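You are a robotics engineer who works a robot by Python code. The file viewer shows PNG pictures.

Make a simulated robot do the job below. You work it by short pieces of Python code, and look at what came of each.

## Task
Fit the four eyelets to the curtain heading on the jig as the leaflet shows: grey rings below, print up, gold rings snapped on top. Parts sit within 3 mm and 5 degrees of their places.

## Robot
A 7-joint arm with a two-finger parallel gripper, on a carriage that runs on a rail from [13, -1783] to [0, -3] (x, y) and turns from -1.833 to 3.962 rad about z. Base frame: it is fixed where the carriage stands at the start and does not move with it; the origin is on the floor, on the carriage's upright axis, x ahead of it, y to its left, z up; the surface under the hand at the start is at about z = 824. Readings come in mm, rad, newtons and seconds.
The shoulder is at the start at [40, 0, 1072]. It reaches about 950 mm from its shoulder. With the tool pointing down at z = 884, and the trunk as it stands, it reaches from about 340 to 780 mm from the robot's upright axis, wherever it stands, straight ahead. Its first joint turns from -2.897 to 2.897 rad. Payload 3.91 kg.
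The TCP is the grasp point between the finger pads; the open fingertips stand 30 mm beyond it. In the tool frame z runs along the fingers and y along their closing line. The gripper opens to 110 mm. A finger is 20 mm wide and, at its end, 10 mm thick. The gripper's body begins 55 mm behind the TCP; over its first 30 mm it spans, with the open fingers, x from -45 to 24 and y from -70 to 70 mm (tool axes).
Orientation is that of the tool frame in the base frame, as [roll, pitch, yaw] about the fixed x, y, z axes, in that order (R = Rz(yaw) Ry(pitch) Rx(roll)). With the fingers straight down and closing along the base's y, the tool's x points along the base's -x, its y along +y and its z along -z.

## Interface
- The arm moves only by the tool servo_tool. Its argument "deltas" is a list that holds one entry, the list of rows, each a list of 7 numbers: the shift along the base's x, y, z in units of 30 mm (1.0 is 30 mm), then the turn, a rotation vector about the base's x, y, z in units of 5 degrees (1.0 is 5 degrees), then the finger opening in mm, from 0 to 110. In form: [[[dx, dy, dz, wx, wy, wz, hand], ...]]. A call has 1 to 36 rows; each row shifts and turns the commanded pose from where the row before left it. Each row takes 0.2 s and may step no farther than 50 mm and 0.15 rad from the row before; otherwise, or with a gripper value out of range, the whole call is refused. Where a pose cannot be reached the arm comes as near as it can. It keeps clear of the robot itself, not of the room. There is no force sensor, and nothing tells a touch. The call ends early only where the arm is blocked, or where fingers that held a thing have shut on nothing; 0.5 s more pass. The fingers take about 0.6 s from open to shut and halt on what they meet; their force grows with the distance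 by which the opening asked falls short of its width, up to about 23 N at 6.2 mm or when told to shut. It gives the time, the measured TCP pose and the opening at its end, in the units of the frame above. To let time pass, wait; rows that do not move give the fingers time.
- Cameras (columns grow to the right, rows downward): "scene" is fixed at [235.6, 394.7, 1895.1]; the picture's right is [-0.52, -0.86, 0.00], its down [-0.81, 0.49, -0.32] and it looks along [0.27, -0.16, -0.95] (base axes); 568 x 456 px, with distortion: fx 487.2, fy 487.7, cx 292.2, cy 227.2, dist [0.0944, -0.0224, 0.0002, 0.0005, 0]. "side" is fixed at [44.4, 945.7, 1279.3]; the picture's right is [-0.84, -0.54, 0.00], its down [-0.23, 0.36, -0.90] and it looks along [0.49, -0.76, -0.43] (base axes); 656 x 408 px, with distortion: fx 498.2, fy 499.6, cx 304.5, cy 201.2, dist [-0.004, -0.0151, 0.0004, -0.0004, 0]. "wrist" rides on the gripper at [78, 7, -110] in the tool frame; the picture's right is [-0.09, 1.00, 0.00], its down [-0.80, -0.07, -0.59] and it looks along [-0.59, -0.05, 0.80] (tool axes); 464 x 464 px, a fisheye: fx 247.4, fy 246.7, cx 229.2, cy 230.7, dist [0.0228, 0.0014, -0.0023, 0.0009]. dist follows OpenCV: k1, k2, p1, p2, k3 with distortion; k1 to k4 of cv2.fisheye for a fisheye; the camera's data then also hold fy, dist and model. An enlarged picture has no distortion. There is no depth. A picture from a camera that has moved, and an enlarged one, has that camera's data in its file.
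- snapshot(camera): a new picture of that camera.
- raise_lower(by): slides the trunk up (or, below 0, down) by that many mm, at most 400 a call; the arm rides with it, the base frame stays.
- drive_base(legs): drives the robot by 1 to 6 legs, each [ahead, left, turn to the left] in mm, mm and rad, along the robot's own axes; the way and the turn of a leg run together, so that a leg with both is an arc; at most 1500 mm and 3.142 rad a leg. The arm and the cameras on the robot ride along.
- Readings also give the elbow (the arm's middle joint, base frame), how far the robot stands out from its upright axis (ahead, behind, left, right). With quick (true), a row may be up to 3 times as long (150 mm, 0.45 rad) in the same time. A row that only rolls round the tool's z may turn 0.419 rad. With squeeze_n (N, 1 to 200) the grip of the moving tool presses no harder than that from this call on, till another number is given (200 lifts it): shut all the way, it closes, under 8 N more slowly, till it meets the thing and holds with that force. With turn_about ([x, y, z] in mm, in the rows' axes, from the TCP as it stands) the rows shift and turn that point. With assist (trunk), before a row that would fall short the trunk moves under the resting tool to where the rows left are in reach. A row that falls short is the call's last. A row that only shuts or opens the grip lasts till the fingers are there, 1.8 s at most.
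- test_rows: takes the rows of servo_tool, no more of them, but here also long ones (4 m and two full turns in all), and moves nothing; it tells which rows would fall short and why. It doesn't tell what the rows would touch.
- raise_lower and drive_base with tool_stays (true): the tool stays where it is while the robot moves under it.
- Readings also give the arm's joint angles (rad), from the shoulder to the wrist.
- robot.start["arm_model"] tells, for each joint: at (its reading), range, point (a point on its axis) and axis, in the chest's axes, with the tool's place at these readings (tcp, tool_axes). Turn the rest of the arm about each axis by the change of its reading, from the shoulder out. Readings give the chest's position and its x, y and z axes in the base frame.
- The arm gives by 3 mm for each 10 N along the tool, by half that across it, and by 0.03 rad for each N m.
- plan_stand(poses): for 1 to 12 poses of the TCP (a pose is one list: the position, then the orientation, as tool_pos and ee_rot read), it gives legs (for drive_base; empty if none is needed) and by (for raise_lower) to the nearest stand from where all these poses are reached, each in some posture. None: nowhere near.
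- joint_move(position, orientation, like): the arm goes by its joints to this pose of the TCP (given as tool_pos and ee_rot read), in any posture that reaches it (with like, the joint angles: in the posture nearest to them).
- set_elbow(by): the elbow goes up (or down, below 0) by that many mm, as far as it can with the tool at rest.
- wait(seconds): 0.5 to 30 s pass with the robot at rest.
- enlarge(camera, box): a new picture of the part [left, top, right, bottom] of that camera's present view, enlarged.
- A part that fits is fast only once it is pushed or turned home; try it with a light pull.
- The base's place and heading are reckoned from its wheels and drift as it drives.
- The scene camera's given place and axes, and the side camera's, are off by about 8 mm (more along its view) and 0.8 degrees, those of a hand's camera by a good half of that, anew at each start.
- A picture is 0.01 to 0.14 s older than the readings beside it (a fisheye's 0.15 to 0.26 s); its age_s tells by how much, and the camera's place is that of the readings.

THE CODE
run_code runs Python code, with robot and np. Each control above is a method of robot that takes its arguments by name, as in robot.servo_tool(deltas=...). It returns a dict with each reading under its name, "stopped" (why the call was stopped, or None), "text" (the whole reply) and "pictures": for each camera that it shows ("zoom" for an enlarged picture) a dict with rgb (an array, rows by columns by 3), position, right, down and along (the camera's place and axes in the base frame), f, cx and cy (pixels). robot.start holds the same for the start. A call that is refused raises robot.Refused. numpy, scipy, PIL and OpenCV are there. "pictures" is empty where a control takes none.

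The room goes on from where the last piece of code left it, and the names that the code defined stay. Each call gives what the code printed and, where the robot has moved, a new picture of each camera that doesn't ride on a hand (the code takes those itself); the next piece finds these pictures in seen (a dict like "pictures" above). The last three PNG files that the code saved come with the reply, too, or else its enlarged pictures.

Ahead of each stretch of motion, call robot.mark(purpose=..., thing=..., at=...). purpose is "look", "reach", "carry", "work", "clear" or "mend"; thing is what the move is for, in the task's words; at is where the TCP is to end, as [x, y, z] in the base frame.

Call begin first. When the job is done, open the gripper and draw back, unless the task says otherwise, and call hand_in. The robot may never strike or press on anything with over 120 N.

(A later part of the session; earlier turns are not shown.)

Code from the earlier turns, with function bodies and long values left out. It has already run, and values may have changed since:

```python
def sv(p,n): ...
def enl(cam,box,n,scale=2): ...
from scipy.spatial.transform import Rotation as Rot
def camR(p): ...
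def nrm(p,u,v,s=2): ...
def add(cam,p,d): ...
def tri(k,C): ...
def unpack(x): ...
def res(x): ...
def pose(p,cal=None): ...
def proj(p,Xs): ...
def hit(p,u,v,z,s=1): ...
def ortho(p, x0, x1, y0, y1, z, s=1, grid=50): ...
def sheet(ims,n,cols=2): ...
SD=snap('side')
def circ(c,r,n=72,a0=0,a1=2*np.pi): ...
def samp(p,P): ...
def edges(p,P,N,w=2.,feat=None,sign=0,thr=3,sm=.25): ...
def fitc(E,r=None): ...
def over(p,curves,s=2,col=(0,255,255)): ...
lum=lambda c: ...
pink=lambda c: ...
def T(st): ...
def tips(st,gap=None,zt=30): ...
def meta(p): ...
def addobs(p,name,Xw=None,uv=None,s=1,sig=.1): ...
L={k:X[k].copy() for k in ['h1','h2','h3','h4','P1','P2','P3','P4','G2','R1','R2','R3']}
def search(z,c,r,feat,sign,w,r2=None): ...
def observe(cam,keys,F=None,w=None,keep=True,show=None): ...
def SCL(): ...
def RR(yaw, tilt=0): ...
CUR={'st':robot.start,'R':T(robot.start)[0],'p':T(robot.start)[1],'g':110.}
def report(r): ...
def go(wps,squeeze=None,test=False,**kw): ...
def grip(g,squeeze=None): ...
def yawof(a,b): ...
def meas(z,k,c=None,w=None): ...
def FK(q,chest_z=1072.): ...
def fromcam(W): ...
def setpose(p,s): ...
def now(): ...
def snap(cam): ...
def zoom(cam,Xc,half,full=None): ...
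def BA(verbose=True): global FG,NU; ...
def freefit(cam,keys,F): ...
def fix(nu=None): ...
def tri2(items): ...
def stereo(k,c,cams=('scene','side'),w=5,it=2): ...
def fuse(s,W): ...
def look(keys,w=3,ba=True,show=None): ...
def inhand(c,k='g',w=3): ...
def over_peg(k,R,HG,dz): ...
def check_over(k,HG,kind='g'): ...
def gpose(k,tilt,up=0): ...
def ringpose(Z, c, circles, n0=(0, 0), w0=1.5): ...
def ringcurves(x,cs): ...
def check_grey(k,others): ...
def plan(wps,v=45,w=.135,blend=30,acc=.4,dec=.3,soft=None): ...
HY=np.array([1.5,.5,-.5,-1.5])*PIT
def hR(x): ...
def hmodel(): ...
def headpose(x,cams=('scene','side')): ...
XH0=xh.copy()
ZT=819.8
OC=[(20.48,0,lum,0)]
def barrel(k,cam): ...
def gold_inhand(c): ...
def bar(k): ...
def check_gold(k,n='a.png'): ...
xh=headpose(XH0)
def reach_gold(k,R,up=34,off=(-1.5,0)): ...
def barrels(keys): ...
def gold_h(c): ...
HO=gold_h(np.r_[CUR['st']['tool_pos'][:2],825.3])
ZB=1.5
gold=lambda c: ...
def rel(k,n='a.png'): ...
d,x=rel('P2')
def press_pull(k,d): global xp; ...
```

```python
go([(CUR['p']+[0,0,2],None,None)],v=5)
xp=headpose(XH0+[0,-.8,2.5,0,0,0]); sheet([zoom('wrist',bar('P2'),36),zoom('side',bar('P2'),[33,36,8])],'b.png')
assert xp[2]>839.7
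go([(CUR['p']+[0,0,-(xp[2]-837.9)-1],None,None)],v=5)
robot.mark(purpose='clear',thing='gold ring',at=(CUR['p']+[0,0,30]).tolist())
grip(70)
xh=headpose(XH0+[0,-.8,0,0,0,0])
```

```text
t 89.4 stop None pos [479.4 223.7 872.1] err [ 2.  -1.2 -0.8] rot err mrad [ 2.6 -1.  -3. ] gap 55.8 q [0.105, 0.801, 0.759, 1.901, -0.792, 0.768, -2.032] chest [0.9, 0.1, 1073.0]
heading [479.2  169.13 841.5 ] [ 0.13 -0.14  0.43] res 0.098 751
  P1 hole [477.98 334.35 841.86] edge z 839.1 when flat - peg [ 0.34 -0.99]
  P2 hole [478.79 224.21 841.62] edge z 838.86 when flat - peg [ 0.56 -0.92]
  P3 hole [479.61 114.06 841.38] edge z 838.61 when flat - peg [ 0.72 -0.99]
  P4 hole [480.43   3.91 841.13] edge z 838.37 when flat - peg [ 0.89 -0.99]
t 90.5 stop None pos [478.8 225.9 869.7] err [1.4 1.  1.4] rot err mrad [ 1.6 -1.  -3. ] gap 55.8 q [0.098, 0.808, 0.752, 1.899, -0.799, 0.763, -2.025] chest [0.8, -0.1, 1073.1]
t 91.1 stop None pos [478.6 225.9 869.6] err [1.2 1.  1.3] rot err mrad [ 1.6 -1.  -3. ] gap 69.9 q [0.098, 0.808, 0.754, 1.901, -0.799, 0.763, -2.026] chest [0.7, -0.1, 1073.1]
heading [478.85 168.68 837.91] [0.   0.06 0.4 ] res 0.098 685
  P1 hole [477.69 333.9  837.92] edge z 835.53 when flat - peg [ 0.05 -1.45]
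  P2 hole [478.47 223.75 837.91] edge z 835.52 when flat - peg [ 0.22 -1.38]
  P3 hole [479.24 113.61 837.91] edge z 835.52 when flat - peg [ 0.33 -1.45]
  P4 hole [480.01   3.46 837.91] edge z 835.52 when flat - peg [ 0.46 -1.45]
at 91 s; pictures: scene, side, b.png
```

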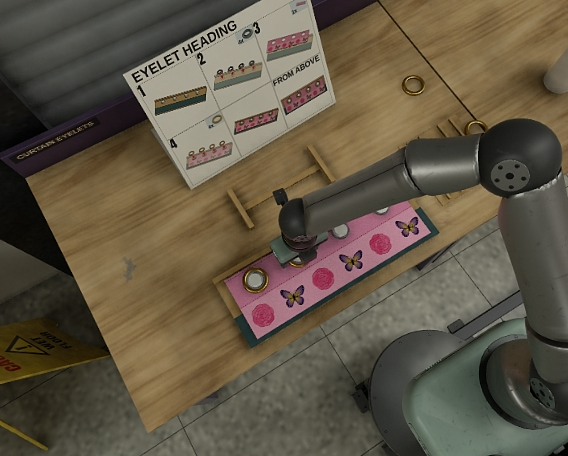

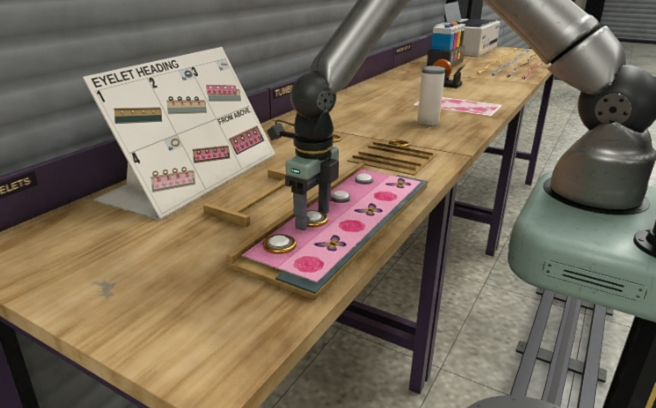

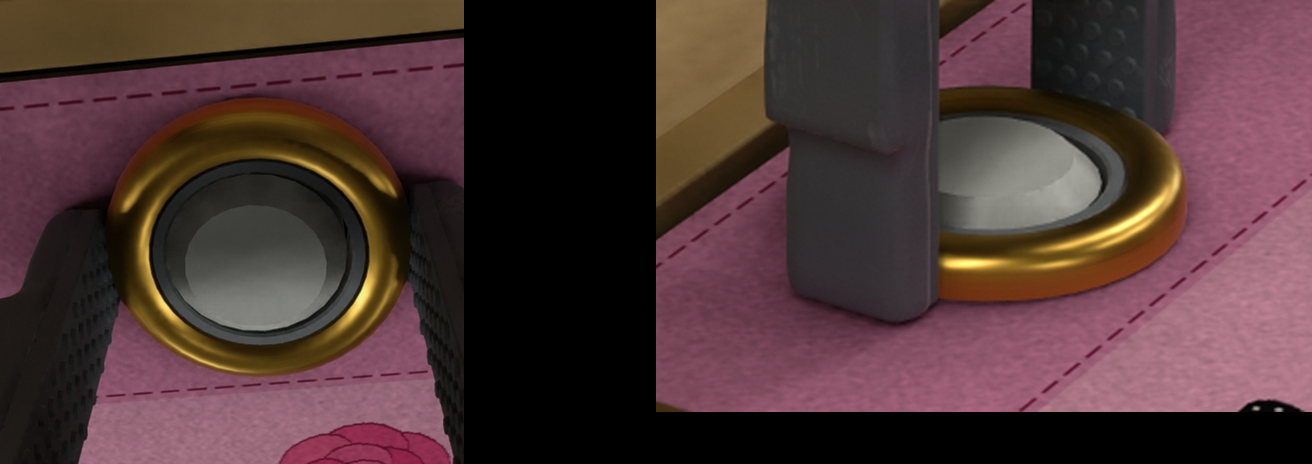

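```python
f=reach_gold('O2',RR(152),off=(-1,0))
barrels(['P3','P4']); xh=headpose(xh)
```

```text
t 95.1 stop None pos [ 710.7 -256.2  855.2] err [ 0.4 -0.1 -0.6] rot err mrad [ 4.5 -3.5 -5.3] gap 72.9 q [0.576, 1.3, 0.648, 0.726, -0.654, 1.253, -2.793] chest [-0.2, 0.0, 1072.0]
tool [ 710.83  -256.337  854.914] ring [ 711.606 -254.887   21.943    0.359   67.   ]
P3 [ 0.02 -0.02] barrel off [ 0.05 -0.3 ] [20.268  0.033 64.   ]
P4 [-0.04 -0.03] barrel off [ 0.16 -0.23] [20.303  0.035 68.   ]
heading [478.93 168.69 837.93] [-0.   -0.09  0.41] res 0.098 947
  P1 hole [477.75 333.91 837.92] edge z 835.25 when flat - peg [ 0.11 -1.44]
  P2 hole [478.54 223.77 837.92] edge z 835.25 when flat - peg [ 0.3  -1.37]
  P3 hole [479.33 113.62 837.93] edge z 835.25 when flat - peg [ 0.43 -1.44]
  P4 hole [480.11   3.47 837.93] edge z 835.26 when flat - peg [ 0.57 -1.44]
at 95 s; pictures: scene, side, a.png
```

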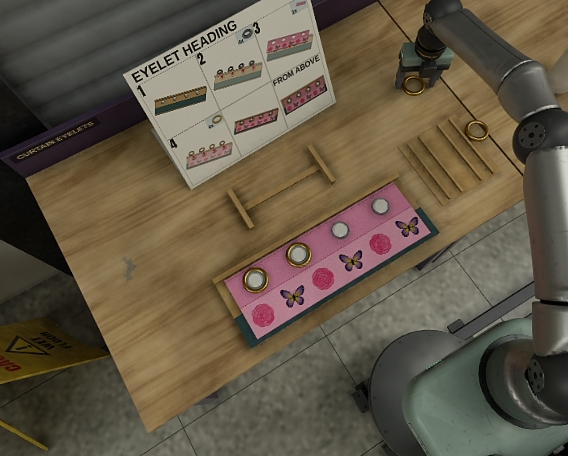

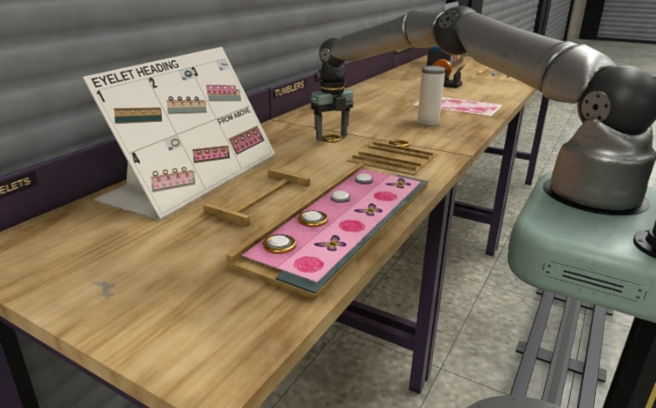

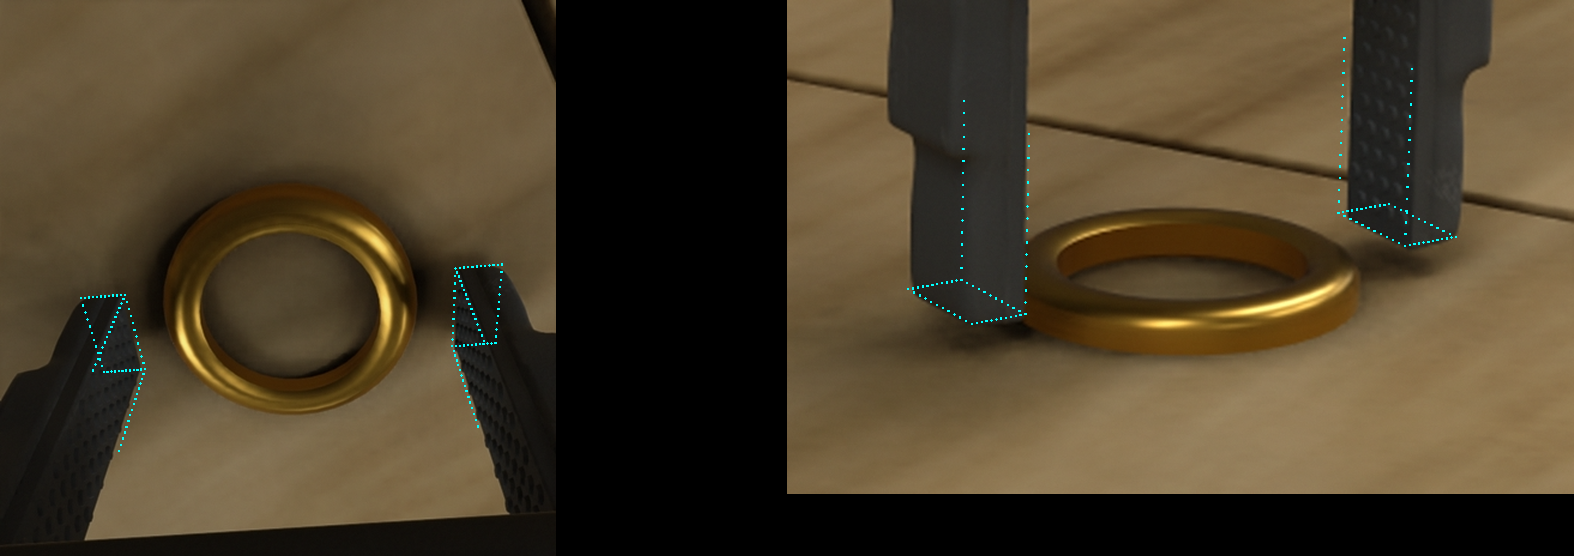

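```python
go([(CUR['p']+[.5,.5,-3.8],None,66)],v=6)
grip(0,23)
assert 53<CUR['st']['finger_gap']<60
HO=gold_h(np.r_[CUR['st']['tool_pos'][:2],825.3]); ZB=.5
assert np.linalg.norm(HO-[0,0,25.3])<3.5
Rn=RR(178); pk=bar('P3')+[-.6,0,5.8+2.6]-Rn@HO
robot.mark(purpose='carry',thing='gold ring',at=(pk-[0,0,8.4]).tolist())
p=CUR['p']
go([([p[0],p[1],pk[2]+25],None,None),(pk+[0,0,25],Rn,None),(pk,None,None)],blend=13,soft=4,v=40)
d,x=rel('P3')
```

```text
t 96.0 stop None pos [ 712.7 -256.9  851.5] err [ 1.9 -1.3 -0.5] rot err mrad [ 4.5 -3.5 -5.3] gap 65.7 q [0.571, 1.311, 0.646, 0.714, -0.654, 1.253, -2.794] chest [-0.2, 0.0, 1072.0]
t 96.9 stop None pos [ 712.6 -257.1  851.4] err [ 1.8 -1.5 -0.6] rot err mrad [ 2.7 -2.6 -5.3] gap 55.5 q [0.571, 1.311, 0.646, 0.714, -0.654, 1.253, -2.794] chest [-0.2, 0.0, 1072.0]
tool [ 712.27 -256.5   851.19] ring [ 712.08 -256.07  825.3 ] [20.617  0.065 65.   ] in hand [-0.34 -0.2  25.89]
in hand by size [-0.29 -0.19 25.8 ]
ring pose [ 712.07 -256.05  825.31] tilt deg [-0.23  0.17] res 0.046 87
t 100.9 stop None pos [479.2 115.4 877.1] err [ 0.6  0.8 -0.9] rot err mrad [ 2.6  0.9 -0.1] gap 55.6 q [0.356, 0.723, 0.763, 2.032, -0.78, 0.705, -2.19] chest [-1.1, -0.4, 1072.0]
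peg tie [ 0.06 -0.54] [ 0.036 61.   ] edge tie x -0.1 50
ray shift [-0.2  -0.45] r 20.59 tool [478.77 115.21 877.59] barrel - ring [ 0.87 -0.09 -7.67] in hand [-0.61 -0.12 26.12]
at 101 s; pictures: scene, side, a.png
```

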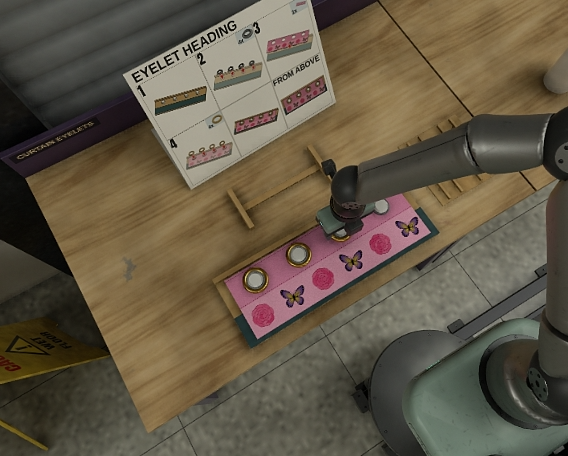

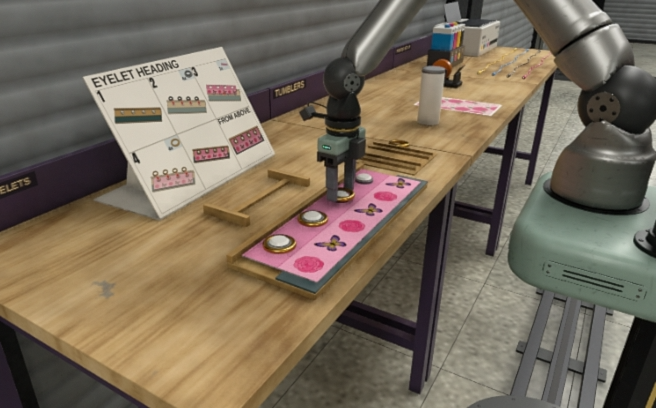

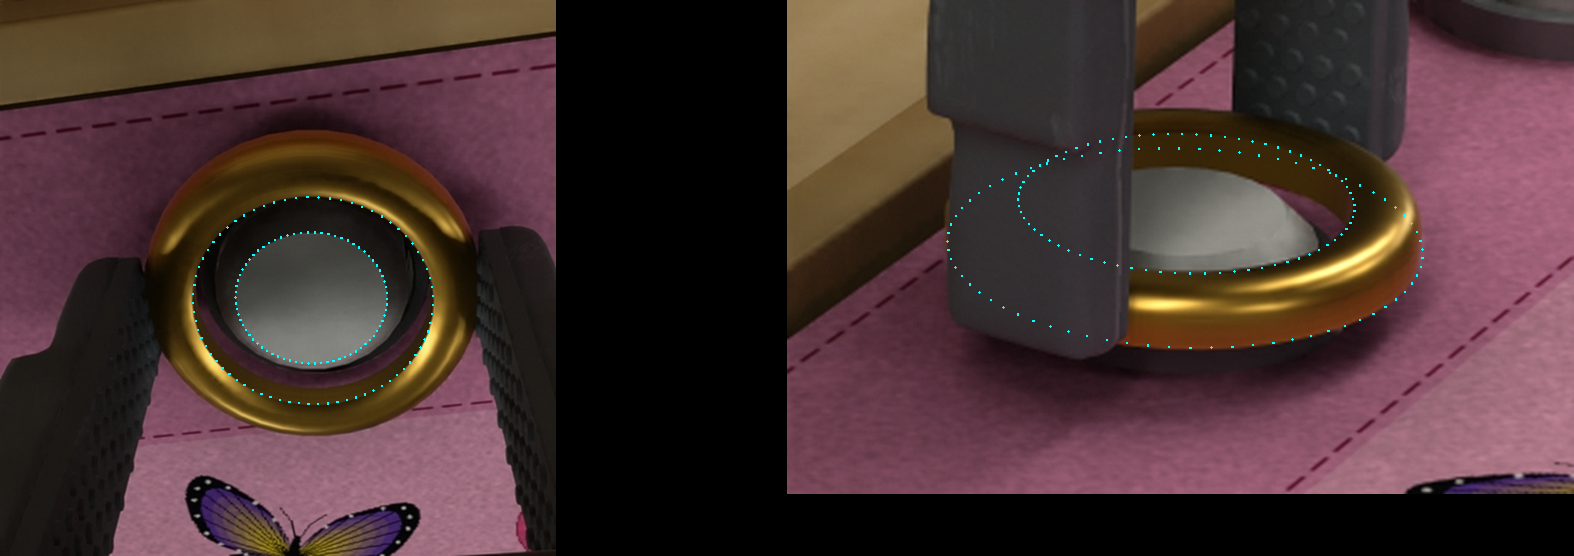

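```python
go([(CUR['p']+[.25,0,-4],None,None)],v=3)
d,x=rel('P3','b.png')
assert d[2]>-4.7 and np.hypot(*d[:2])<1.1
def press_pull(k,d):
    global xp
    p=CUR['p']+[d[0]*.3,d[1]*.4,d[2]]
    robot.mark(purpose='work',thing='gold ring (press home)',at=p.tolist())
    go([(p+[0,0,-9.7],None,None)],v=3.5,dec=.5)
    zs=zoom('side',bar(k),[33,36,8]); zw=zoom('wrist',bar(k),36)
    robot.mark(purpose='work',thing='gold ring (light pull)',at=(p+[0,0,2.7]).tolist())
    go([(p+[0,0,2.7],None,None)],v=5)
    xp=headpose(np.r_[xh[:2],839.5,0,0,xh[5]])
    sheet([zw,zs,zoom('wrist',bar(k),36),zoom('side',bar(k),[33,36,8])],'a.png')
press_pull('P3',d)
```

```text
t 101.9 stop None pos [480.  115.2 875. ] err [1.1 0.6 1. ] rot err mrad [ 2.6  0.9 -0.1] gap 55.6 q [0.351, 0.73, 0.757, 2.03, -0.785, 0.7, -2.187] chest [-1.0, -0.5, 1072.0]
peg tie [ 0.48 -0.48] [ 0.034 58.   ] edge tie x 0.15 50
ray shift [-0.5 -0.9] r 20.59 tool [479.59 115.1  874.83] barrel - ring [-0.09 -0.12 -4.53] in hand [-0.83 -0.16 26.5 ]
t 103.5 stop None pos [479.1 115.7 868.6] err [0.2 1.2 8.8] rot err mrad [-0.7 -3.   0.9] gap 55.3 q [0.337, 0.74, 0.742, 2.028, -0.803, 0.688, -2.176] chest [-0.9, -0.1, 1072.3]
t 105.0 stop None pos [480.1 115.4 872. ] err [ 1.2  0.9 -0.2] rot err mrad [-2.5  2.1 -2.1] gap 55.3 q [0.344, 0.733, 0.75, 2.028, -0.791, 0.7, -2.183] chest [0.1, 1.3, 1072.4]
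heading [479.21 169.03 841.12] [-0.22  0.26  0.35] res 0.095 731
  P1 hole [478.19 334.25 840.49] edge z 838.49 when flat - peg [ 0.54 -1.11]
  P2 hole [478.87 224.1  840.91] edge z 838.9 when flat - peg [ 0.62 -1.04]
  P3 hole [479.55 113.95 841.33] edge z 839.32 when flat - peg [ 0.64 -1.11]
  P4 hole [480.23   3.8  841.75] edge z 839.74 when flat - peg [ 0.67 -1.11]
at 105 s; pictures: scene, side, b.png, a.png
```

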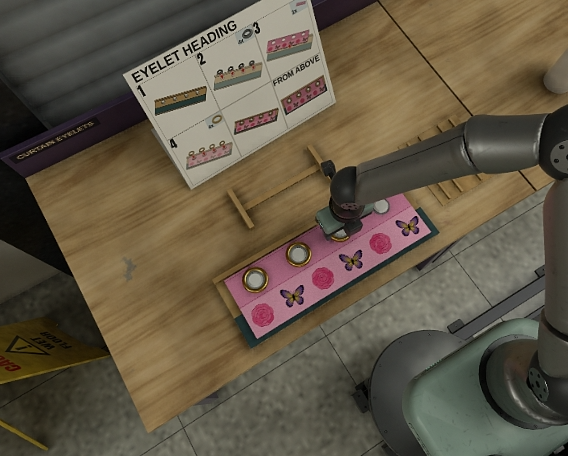

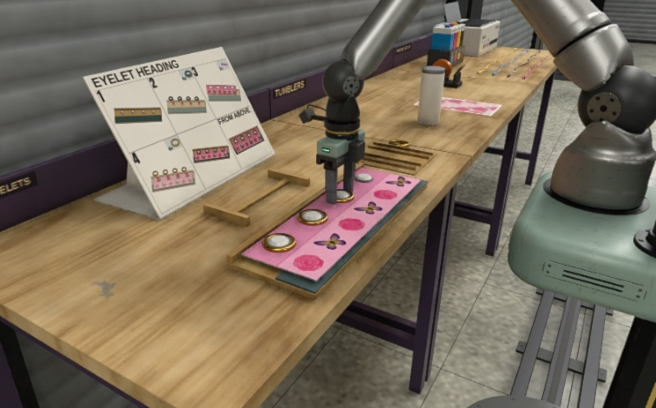

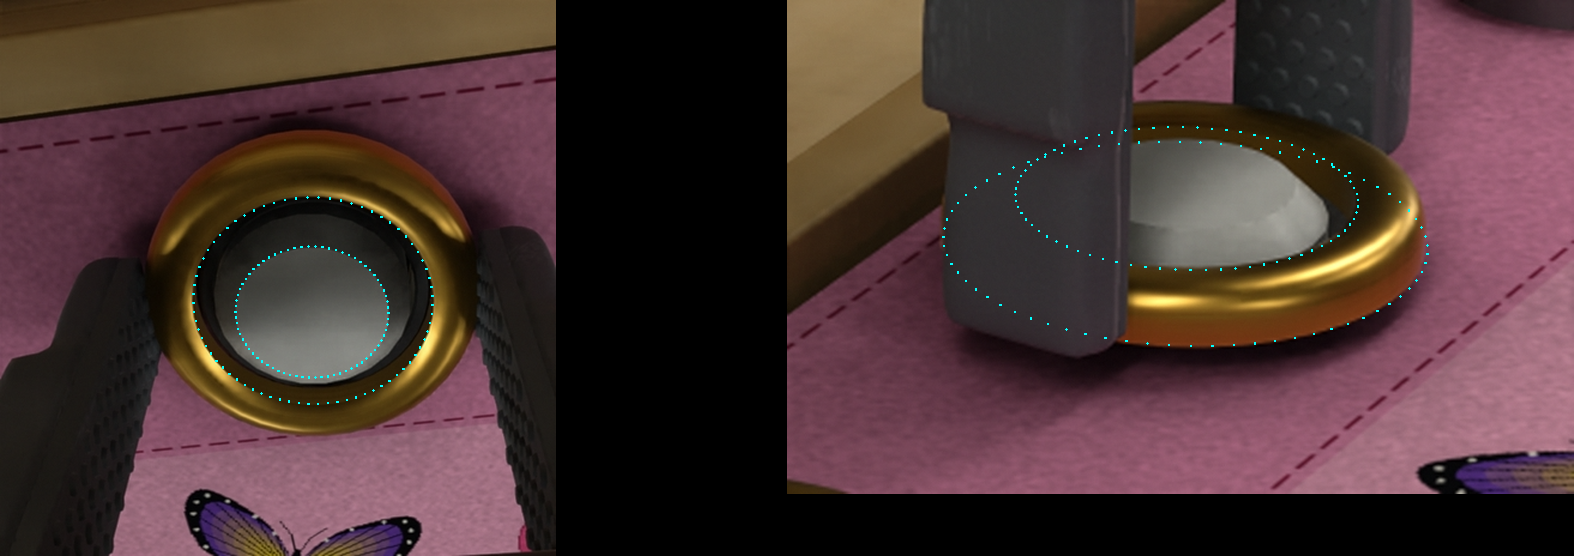

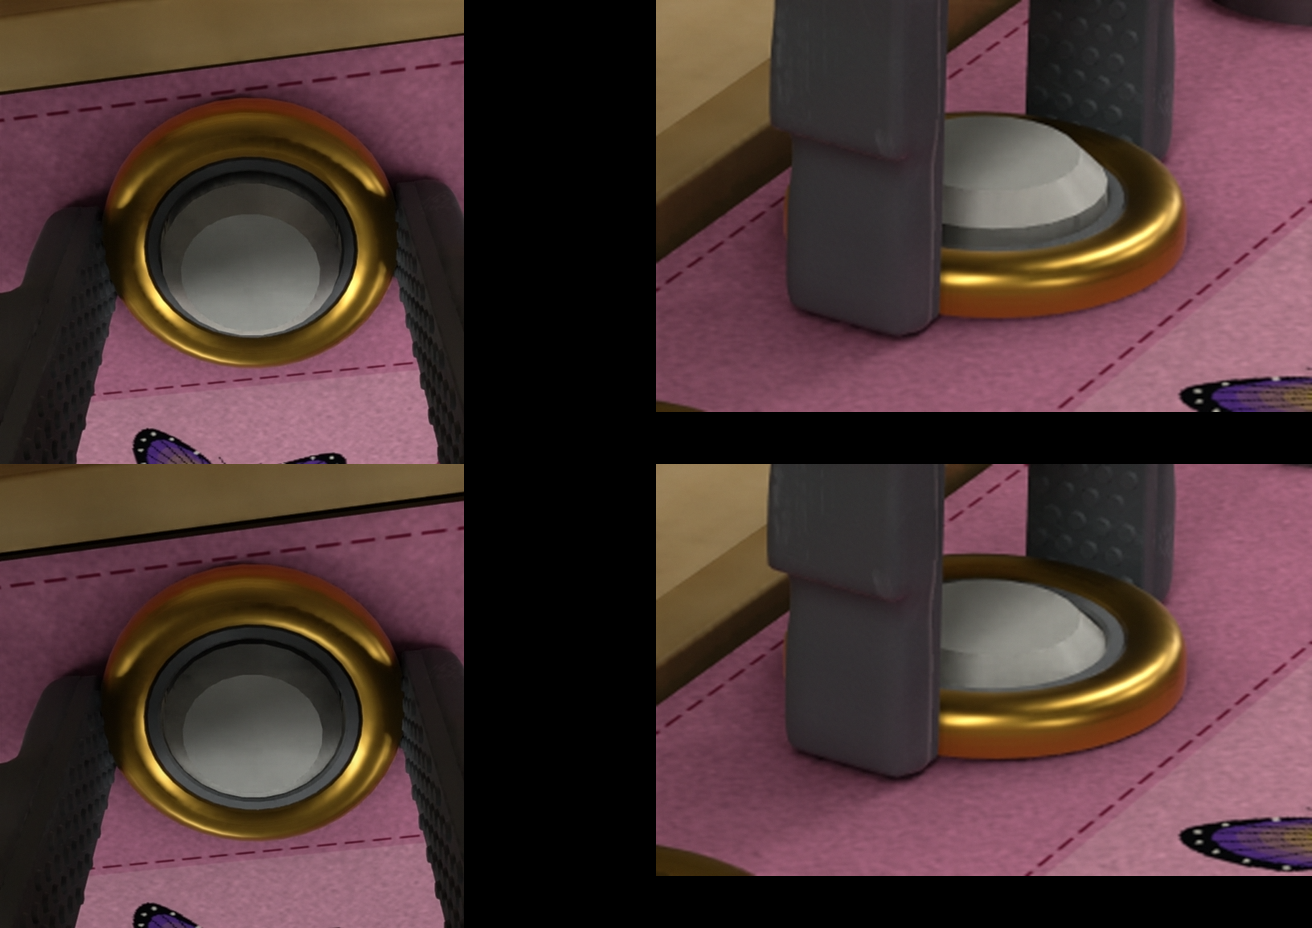

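```python
go([(CUR['p']+[0,.2,-4.2],None,None)],v=5)
robot.mark(purpose='clear',thing='gold ring',at=(CUR['p']+[0,0,30]).tolist())
grip(70)
xh=headpose(xh)
zt=zoom('side',[520,-560,860],[120,120,60]); zt2=enl('side',[400,100,460,135],None); zt2['cam']='side'
print('tumbler foot',hit(SD,429,123,ZT))
o=L['O3']; R3=Rot.from_euler('x',4.5,degrees=True).as_matrix()@RR(90)
s3=dict(tool_pos=o-R3[:,2]*25.5,ee_rot=Rot.from_matrix(R3).as_euler('xyz'),finger_gap=72)
sheet([over(zoom('scene',o,55),tips(s3),1.2),over(zoom('side',o,[55,55,8]),tips(s3),1.2)],'a.png')
```

```text
t 106.0 stop None pos [479.6 116.4 867.8] err [ 0.7  1.7 -0.2] rot err mrad [ 2.6 -0.1 -2.1] gap 55.3 q [0.339, 0.738, 0.744, 2.03, -0.798, 0.689, -2.176] chest [0.0, 1.3, 1072.5]
t 106.6 stop None pos [479.2 115.8 867.7] err [ 0.3  1.1 -0.3] rot err mrad [ 0.5 -2.  -2.1] gap 70.2 q [0.337, 0.738, 0.744, 2.03, -0.799, 0.688, -2.175] chest [0.1, 1.5, 1072.5]
heading [478.83 169.81 837.9 ] [0.   0.06 0.3 ] res 0.097 709
  P1 hole [477.95 335.04 837.9 ] edge z 835.51 when flat - peg [ 0.31 -0.32]
  P2 hole [478.54 224.89 837.9 ] edge z 835.51 when flat - peg [ 0.3  -0.25]
  P3 hole [479.12 114.74 837.89] edge z 835.5 when flat - peg [ 0.22 -0.32]
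  P4 hole [479.71   4.59 837.89] edge z 835.5 when flat - peg [ 0.16 -0.32]
tumbler foot [ 529.698 -560.482  819.8  ]
at 107 s; pictures: scene, side, a.png
```

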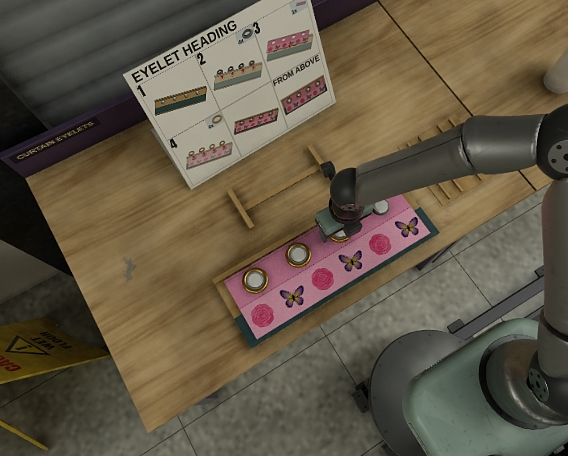

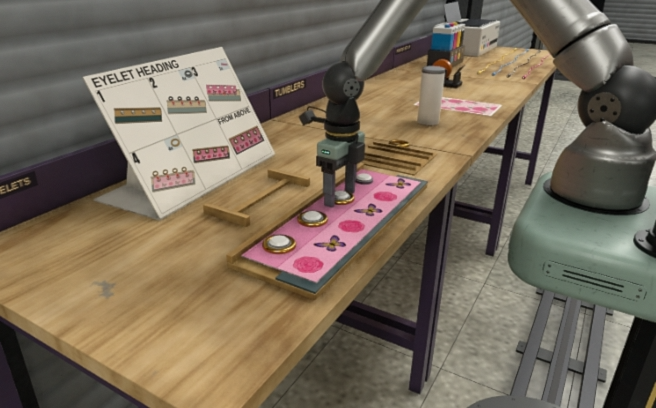

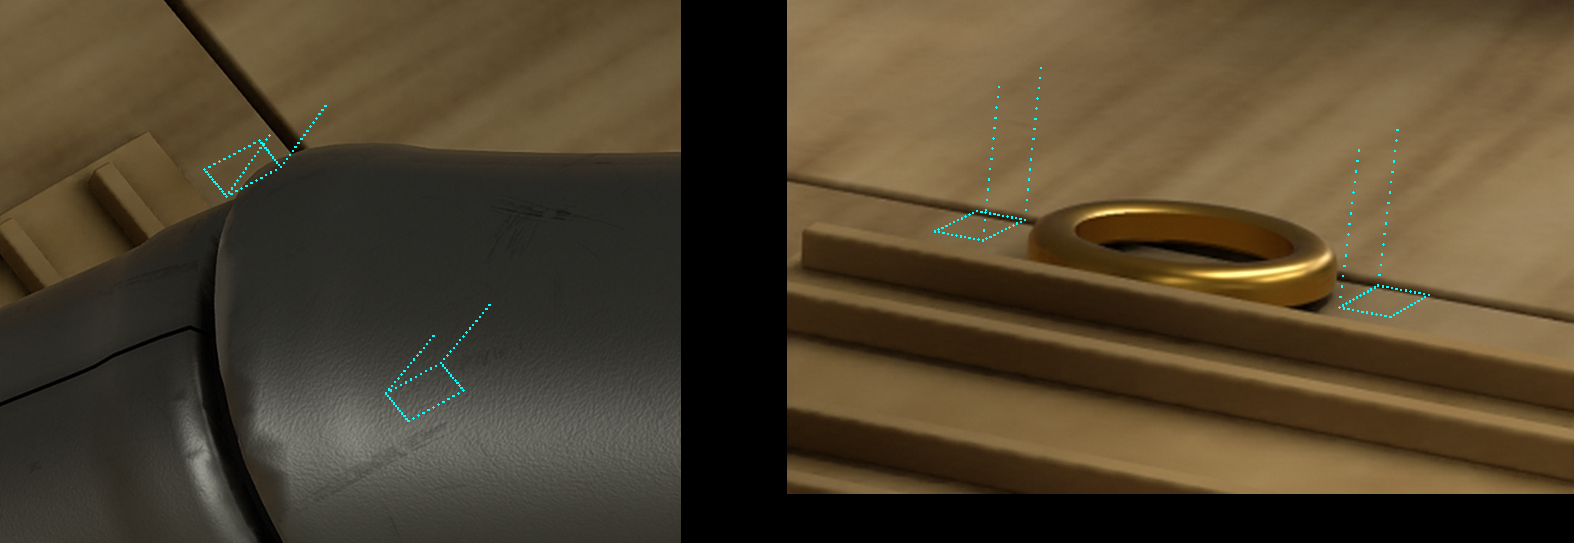

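```python
f=reach_gold('O3',R3,off=(-.7,0))
o=L['O3']; Z=[zoom('wrist',o,38),zoom('side',o,[34,34,6])]
ringpose(Z[:1],o,[(20.55,0,lum,0)],n0=(.08,0)); x3=ringpose(Z,o,OC,n0=(.08,0))
sheet([over(z,ringcurves(x3,[(20.5,0)]),1.2) for z in Z],'b.png')
barrels(['P4']); xh=headpose(xh)
```

```text
t 110.4 stop None pos [ 527.7 -311.5  856.9] err [ 2.   0.8 -1.1] rot err mrad [0.5 0.6 2.8] gap 70.7 q [0.899, 0.906, 0.463, 1.524, -0.394, 0.852, -1.89] chest [0.2, 1.4, 1072.9]
tool [ 527.234 -311.927  857.254] ring [ 526.927 -311.645   19.891    0.329   65.   ]
ring pose [ 527.12 -310.02  827.62] tilt deg [5.78 1.25] res 0.065 75
ring pose [ 527.06 -310.29  828.06] tilt deg [5.47 1.5 ] res 0.099 124
P4 [-0.04 -0.05] barrel off [ 0.13 -0.17] [20.297  0.048 69.   ]
heading [478.85 169.58 837.9 ] [-0.01 -0.09  0.28] res 0.051 873
  P1 hole [478.04 334.8  837.88] edge z 835.2 when flat - peg [ 0.4  -0.55]
  P2 hole [478.58 224.65 837.89] edge z 835.22 when flat - peg [ 0.35 -0.48]
  P3 hole [479.12 114.5  837.91] edge z 835.23 when flat - peg [ 0.23 -0.56]
  P4 hole [479.67   4.35 837.93] edge z 835.25 when flat - peg [ 0.12 -0.55]
at 110 s; pictures: scene, side, a.png, b.png
```

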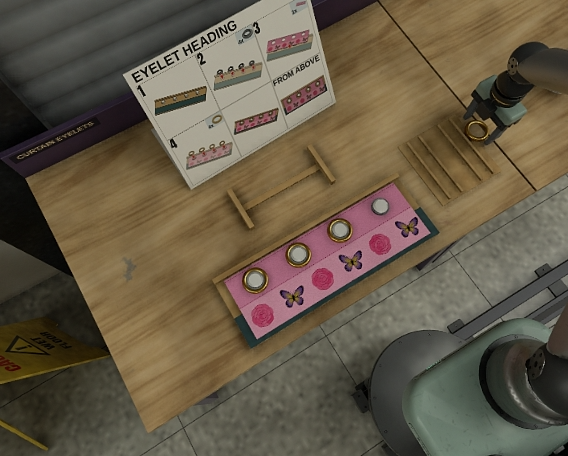

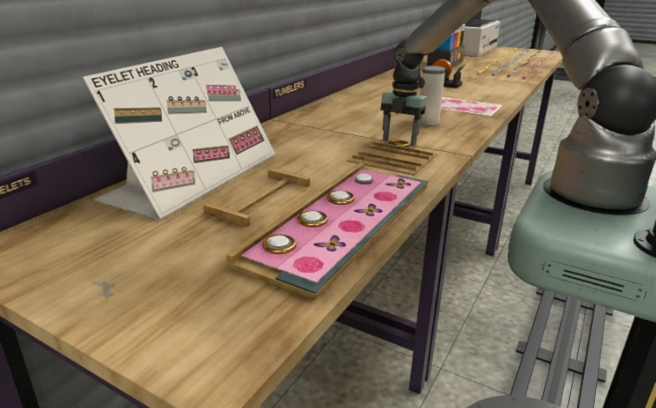

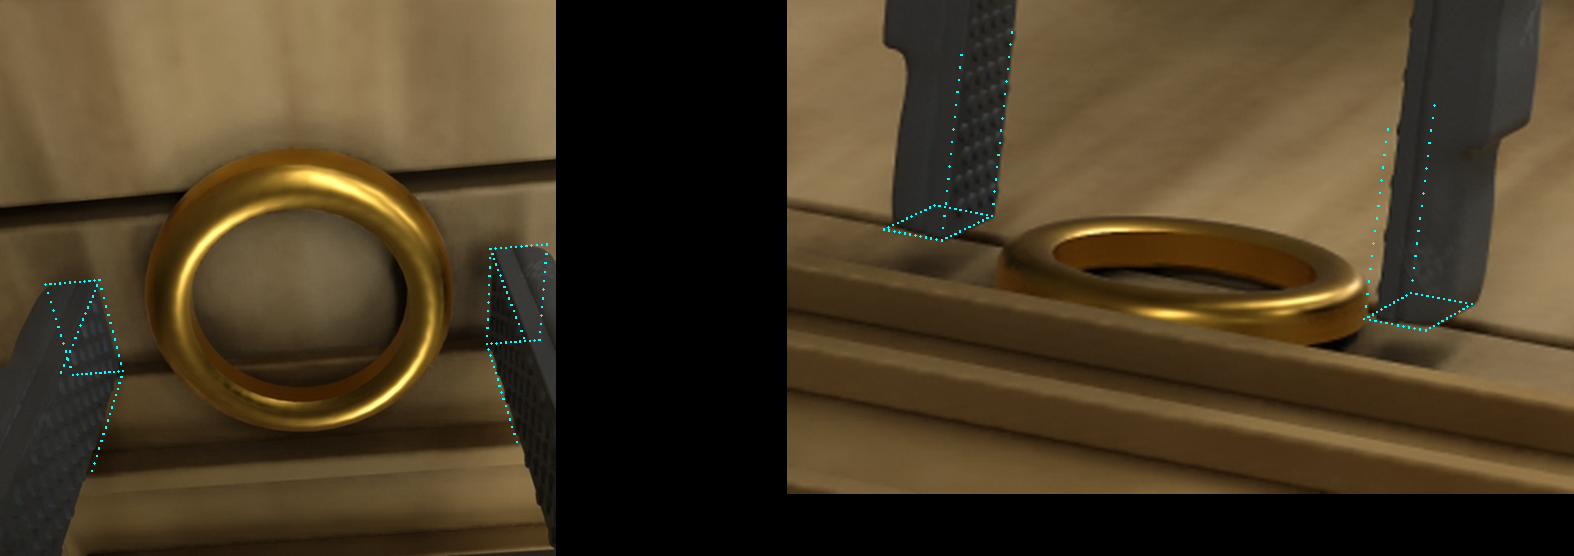

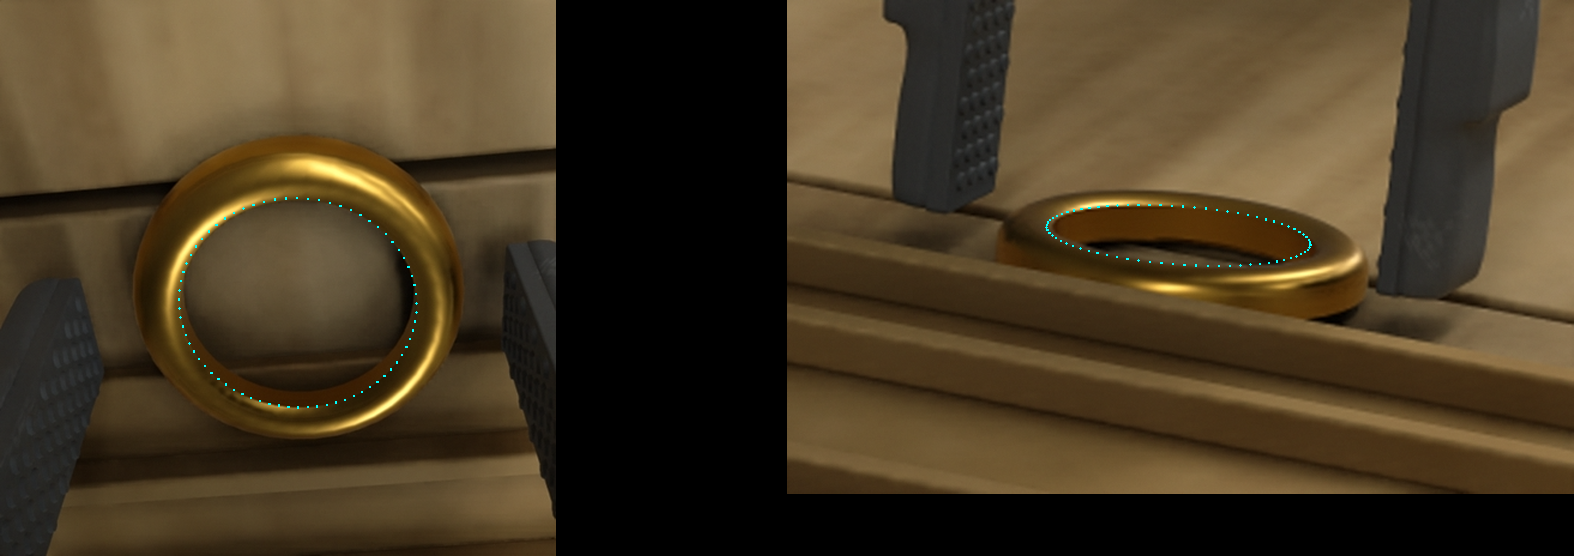

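```python
R3=Rot.from_rotvec(np.radians([5.4,1.2,0])).as_matrix()@RR(90)
go([(CUR['p']+[.3,-.4,-3.9],R3,66)],v=6)
grip(0,23)
assert 53<CUR['st']['finger_gap']<60
s_,W=now(); R,t=T(s_); Z=[zoom('wrist',x3[:3],38),zoom('side',x3[:3],[34,34,6]),zoom('scene',x3[:3],38)]
xw=ringpose(Z[:1],t+R@[0,0,25.6],[(20.58,0,lum,0)],n0=x3[3:]); ringpose(Z[2:],xw[:3],OC,n0=xw[3:])
HO=R.T@(xw[:3]-t); print(HO,'tool tilt',np.degrees([R[1,2],-R[0,2]]))
sheet([over(z,ringcurves(xw,[(20.5,0)]),1) for z in Z],'a.png',3)
```

```text
t 111.4 stop None pos [ 527.8 -311.9  854.6] err [1.8 0.8 0.5] rot err mrad [-3.2 -0.4  0.7] gap 66.2 q [0.892, 0.923, 0.461, 1.499, -0.391, 0.881, -1.894] chest [0.1, 1.4, 1072.9]
t 112.3 stop None pos [ 527.7 -312.   854.5] err [1.7 0.7 0.4] rot err mrad [-3.2 -0.4  0.7] gap 57.0 q [0.892, 0.923, 0.461, 1.499, -0.391, 0.88, -1.894] chest [0.2, 1.4, 1072.9]
ring pose [ 527.86 -309.37  828.18] tilt deg [6.96 0.07] res 0.057 73
ring pose [ 529.71 -316.89  817.72] tilt deg [ 8.02 -2.4 ] res 0.066 55
[-0.178 -0.171 25.323] tool tilt [5.202 1.107]
at 112 s; pictures: scene, side, a.png
```

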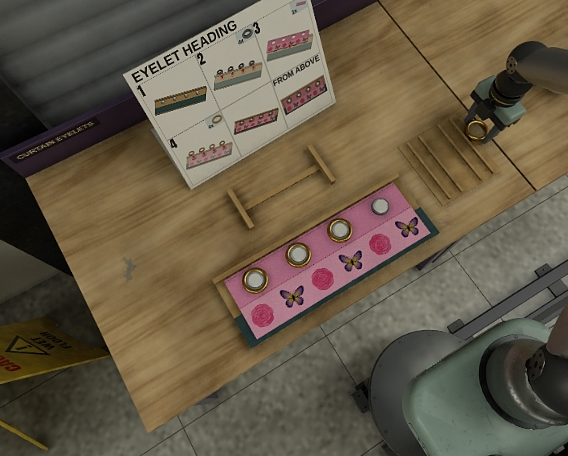

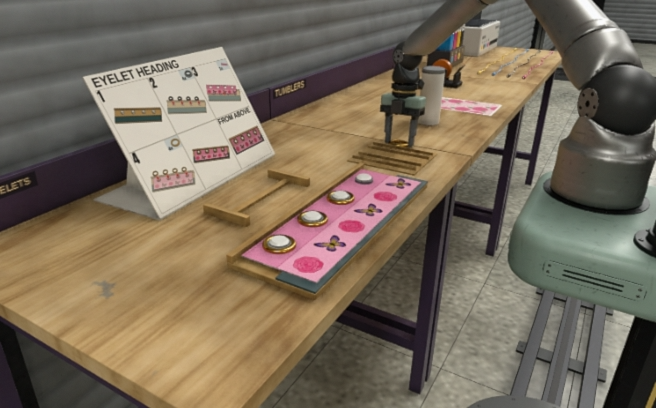

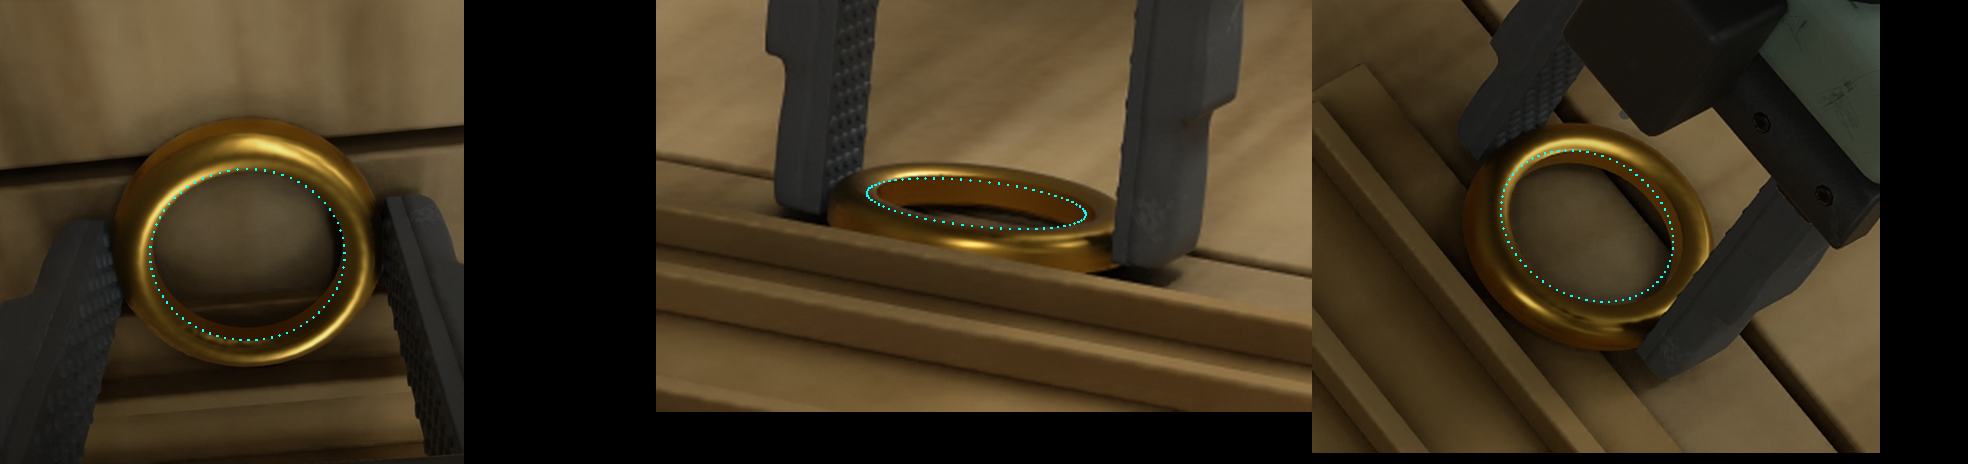

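```python
Rn=RR(170); pk=bar('P4')+[-.4,-.3,5.8+3.5]-Rn@HO; ZB=0
robot.mark(purpose='carry',thing='gold ring',at=(pk-[0,0,9.3]).tolist())
p=CUR['p']
go([([p[0],p[1]-1,pk[2]+25],None,None),(pk+[0,0,25],Rn,None),(pk,None,None)],blend=13,soft=4,v=40)
d,x=rel('P4'); ringpose([zoom('wrist',x[:3],34)],x[:3],[(20.58,0,lum,0)]);
```

```text
t 116.2 stop None pos [481.9   4.9 878.2] err [ 2.5  0.7 -0.2] rot err mrad [-0.4  1.1 -4.5] gap 57.0 q [0.59, 0.686, 0.737, 2.073, -0.754, 0.67, -2.306] chest [0.2, 1.4, 1072.9]
peg tie [-1.   -1.37] [ 0.067 68.   ] edge tie x -1.05 50
ray shift [0.85 1.1 ] r 20.66 tool [481.68   5.22 877.9 ] barrel - ring [-1.03  0.8  -9.76] in hand [ 0.06 -0.07 24.35]
ring pose [481.1    5.39 852.43] tilt deg [2.32 0.32] res 0.009 93
at 116 s; pictures: scene, side, a.png
```

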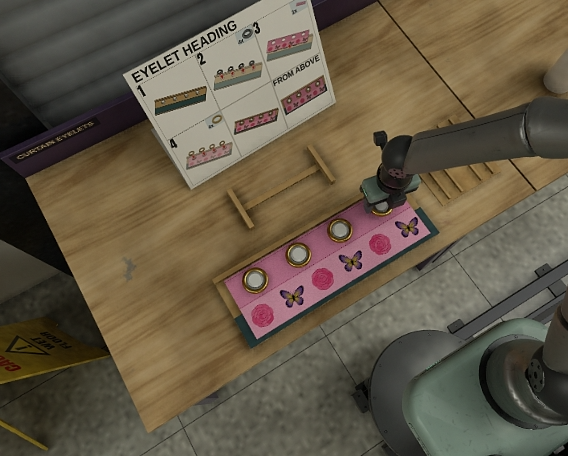

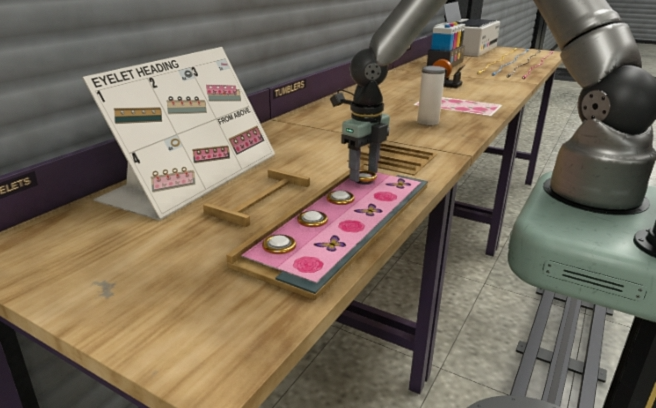

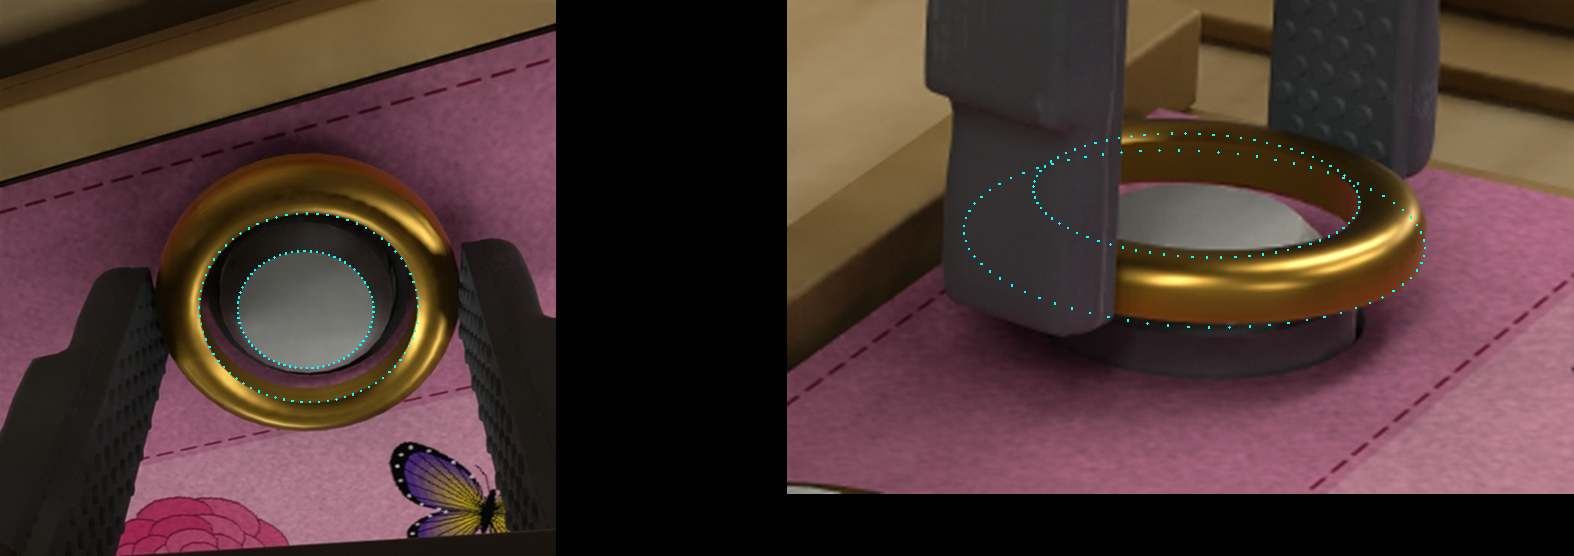

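```python
def rel2(k,x0,n='a.png'):
    s_,W=now(); R,t=T(s_); c=t+R@HO
    z=zoom('wrist',c,36,W); zs=zoom('side',c-[0,0,5],[33,36,8]); pc,f=meas(z,k,w=3.2); sh=L[k]-pc; z['position']=z['position']+sh
    xw=ringpose([z],c+sh,[(20.58,0,lum,0)],n0=x0,w0=1); x=ringpose([z,zs],xw[:3],[(20.53,0,lum,0)],n0=xw[3:],w0=1.5); d=bar(k)-x[:3]
    print('tie',sh.round(2),f[3:],'barrel - ring',d.round(2))
    sheet([over(z,ringcurves(x,[(20.48,0)])+[circ(L[k],13)[0]],1.2),over(zs,ringcurves(x,[(20.48,0),(29,-5.8)]),1.2)],n); return d,x
d,x=rel2('P4',np.radians([2.3,.3]),'b.png')
assert np.hypot(*d[:2])<1.8 and -10.5<d[2]<-7.5
Rn=Rot.from_euler('x',-1.6,degrees=True).as_matrix()@CUR['R']; p=CUR['p']+CUR['R']@HO-Rn@HO+[d[0]*.5,d[1]*.5,0]
go([(p+[0,0,-1.5],Rn,None),(p+[0,0,d[2]+3.7],None,None)],v=3,blend=.5)
d,x=rel2('P4',np.radians([.7,.3]))
```

```text
ring pose [480.05   4.04 852.34] tilt deg [2.31 0.3 ] res 0.012 93
ring pose [479.82   4.11 851.89] tilt deg [2.28 0.84] res 0.085 112
tie [-1.06 -1.39  0.  ] [ 0.076 66.   ] barrel - ring [-0.15  0.62 -8.09]
t 117.3 stop None pos [481.5   5.5 872.7] err [ 2.2  0.2 -1.3] rot err mrad [ 3.4  2.3 -7.5] gap 57.0 q [0.553, 0.688, 0.707, 2.075, -0.782, 0.667, -2.267] chest [0.2, 1.4, 1072.8]
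ring pose [479.77   4.62 846.96] tilt deg [0.93 0.47] res 0.044 92
ring pose [480.03   4.54 847.4 ] tilt deg [1.25 0.55] res 0.053 122
tie [-0.98 -0.44  0.  ] [ 0.106 51.   ] barrel - ring [-0.35  0.2  -3.6 ]
at 117 s; pictures: scene, side, b.png, a.png
```

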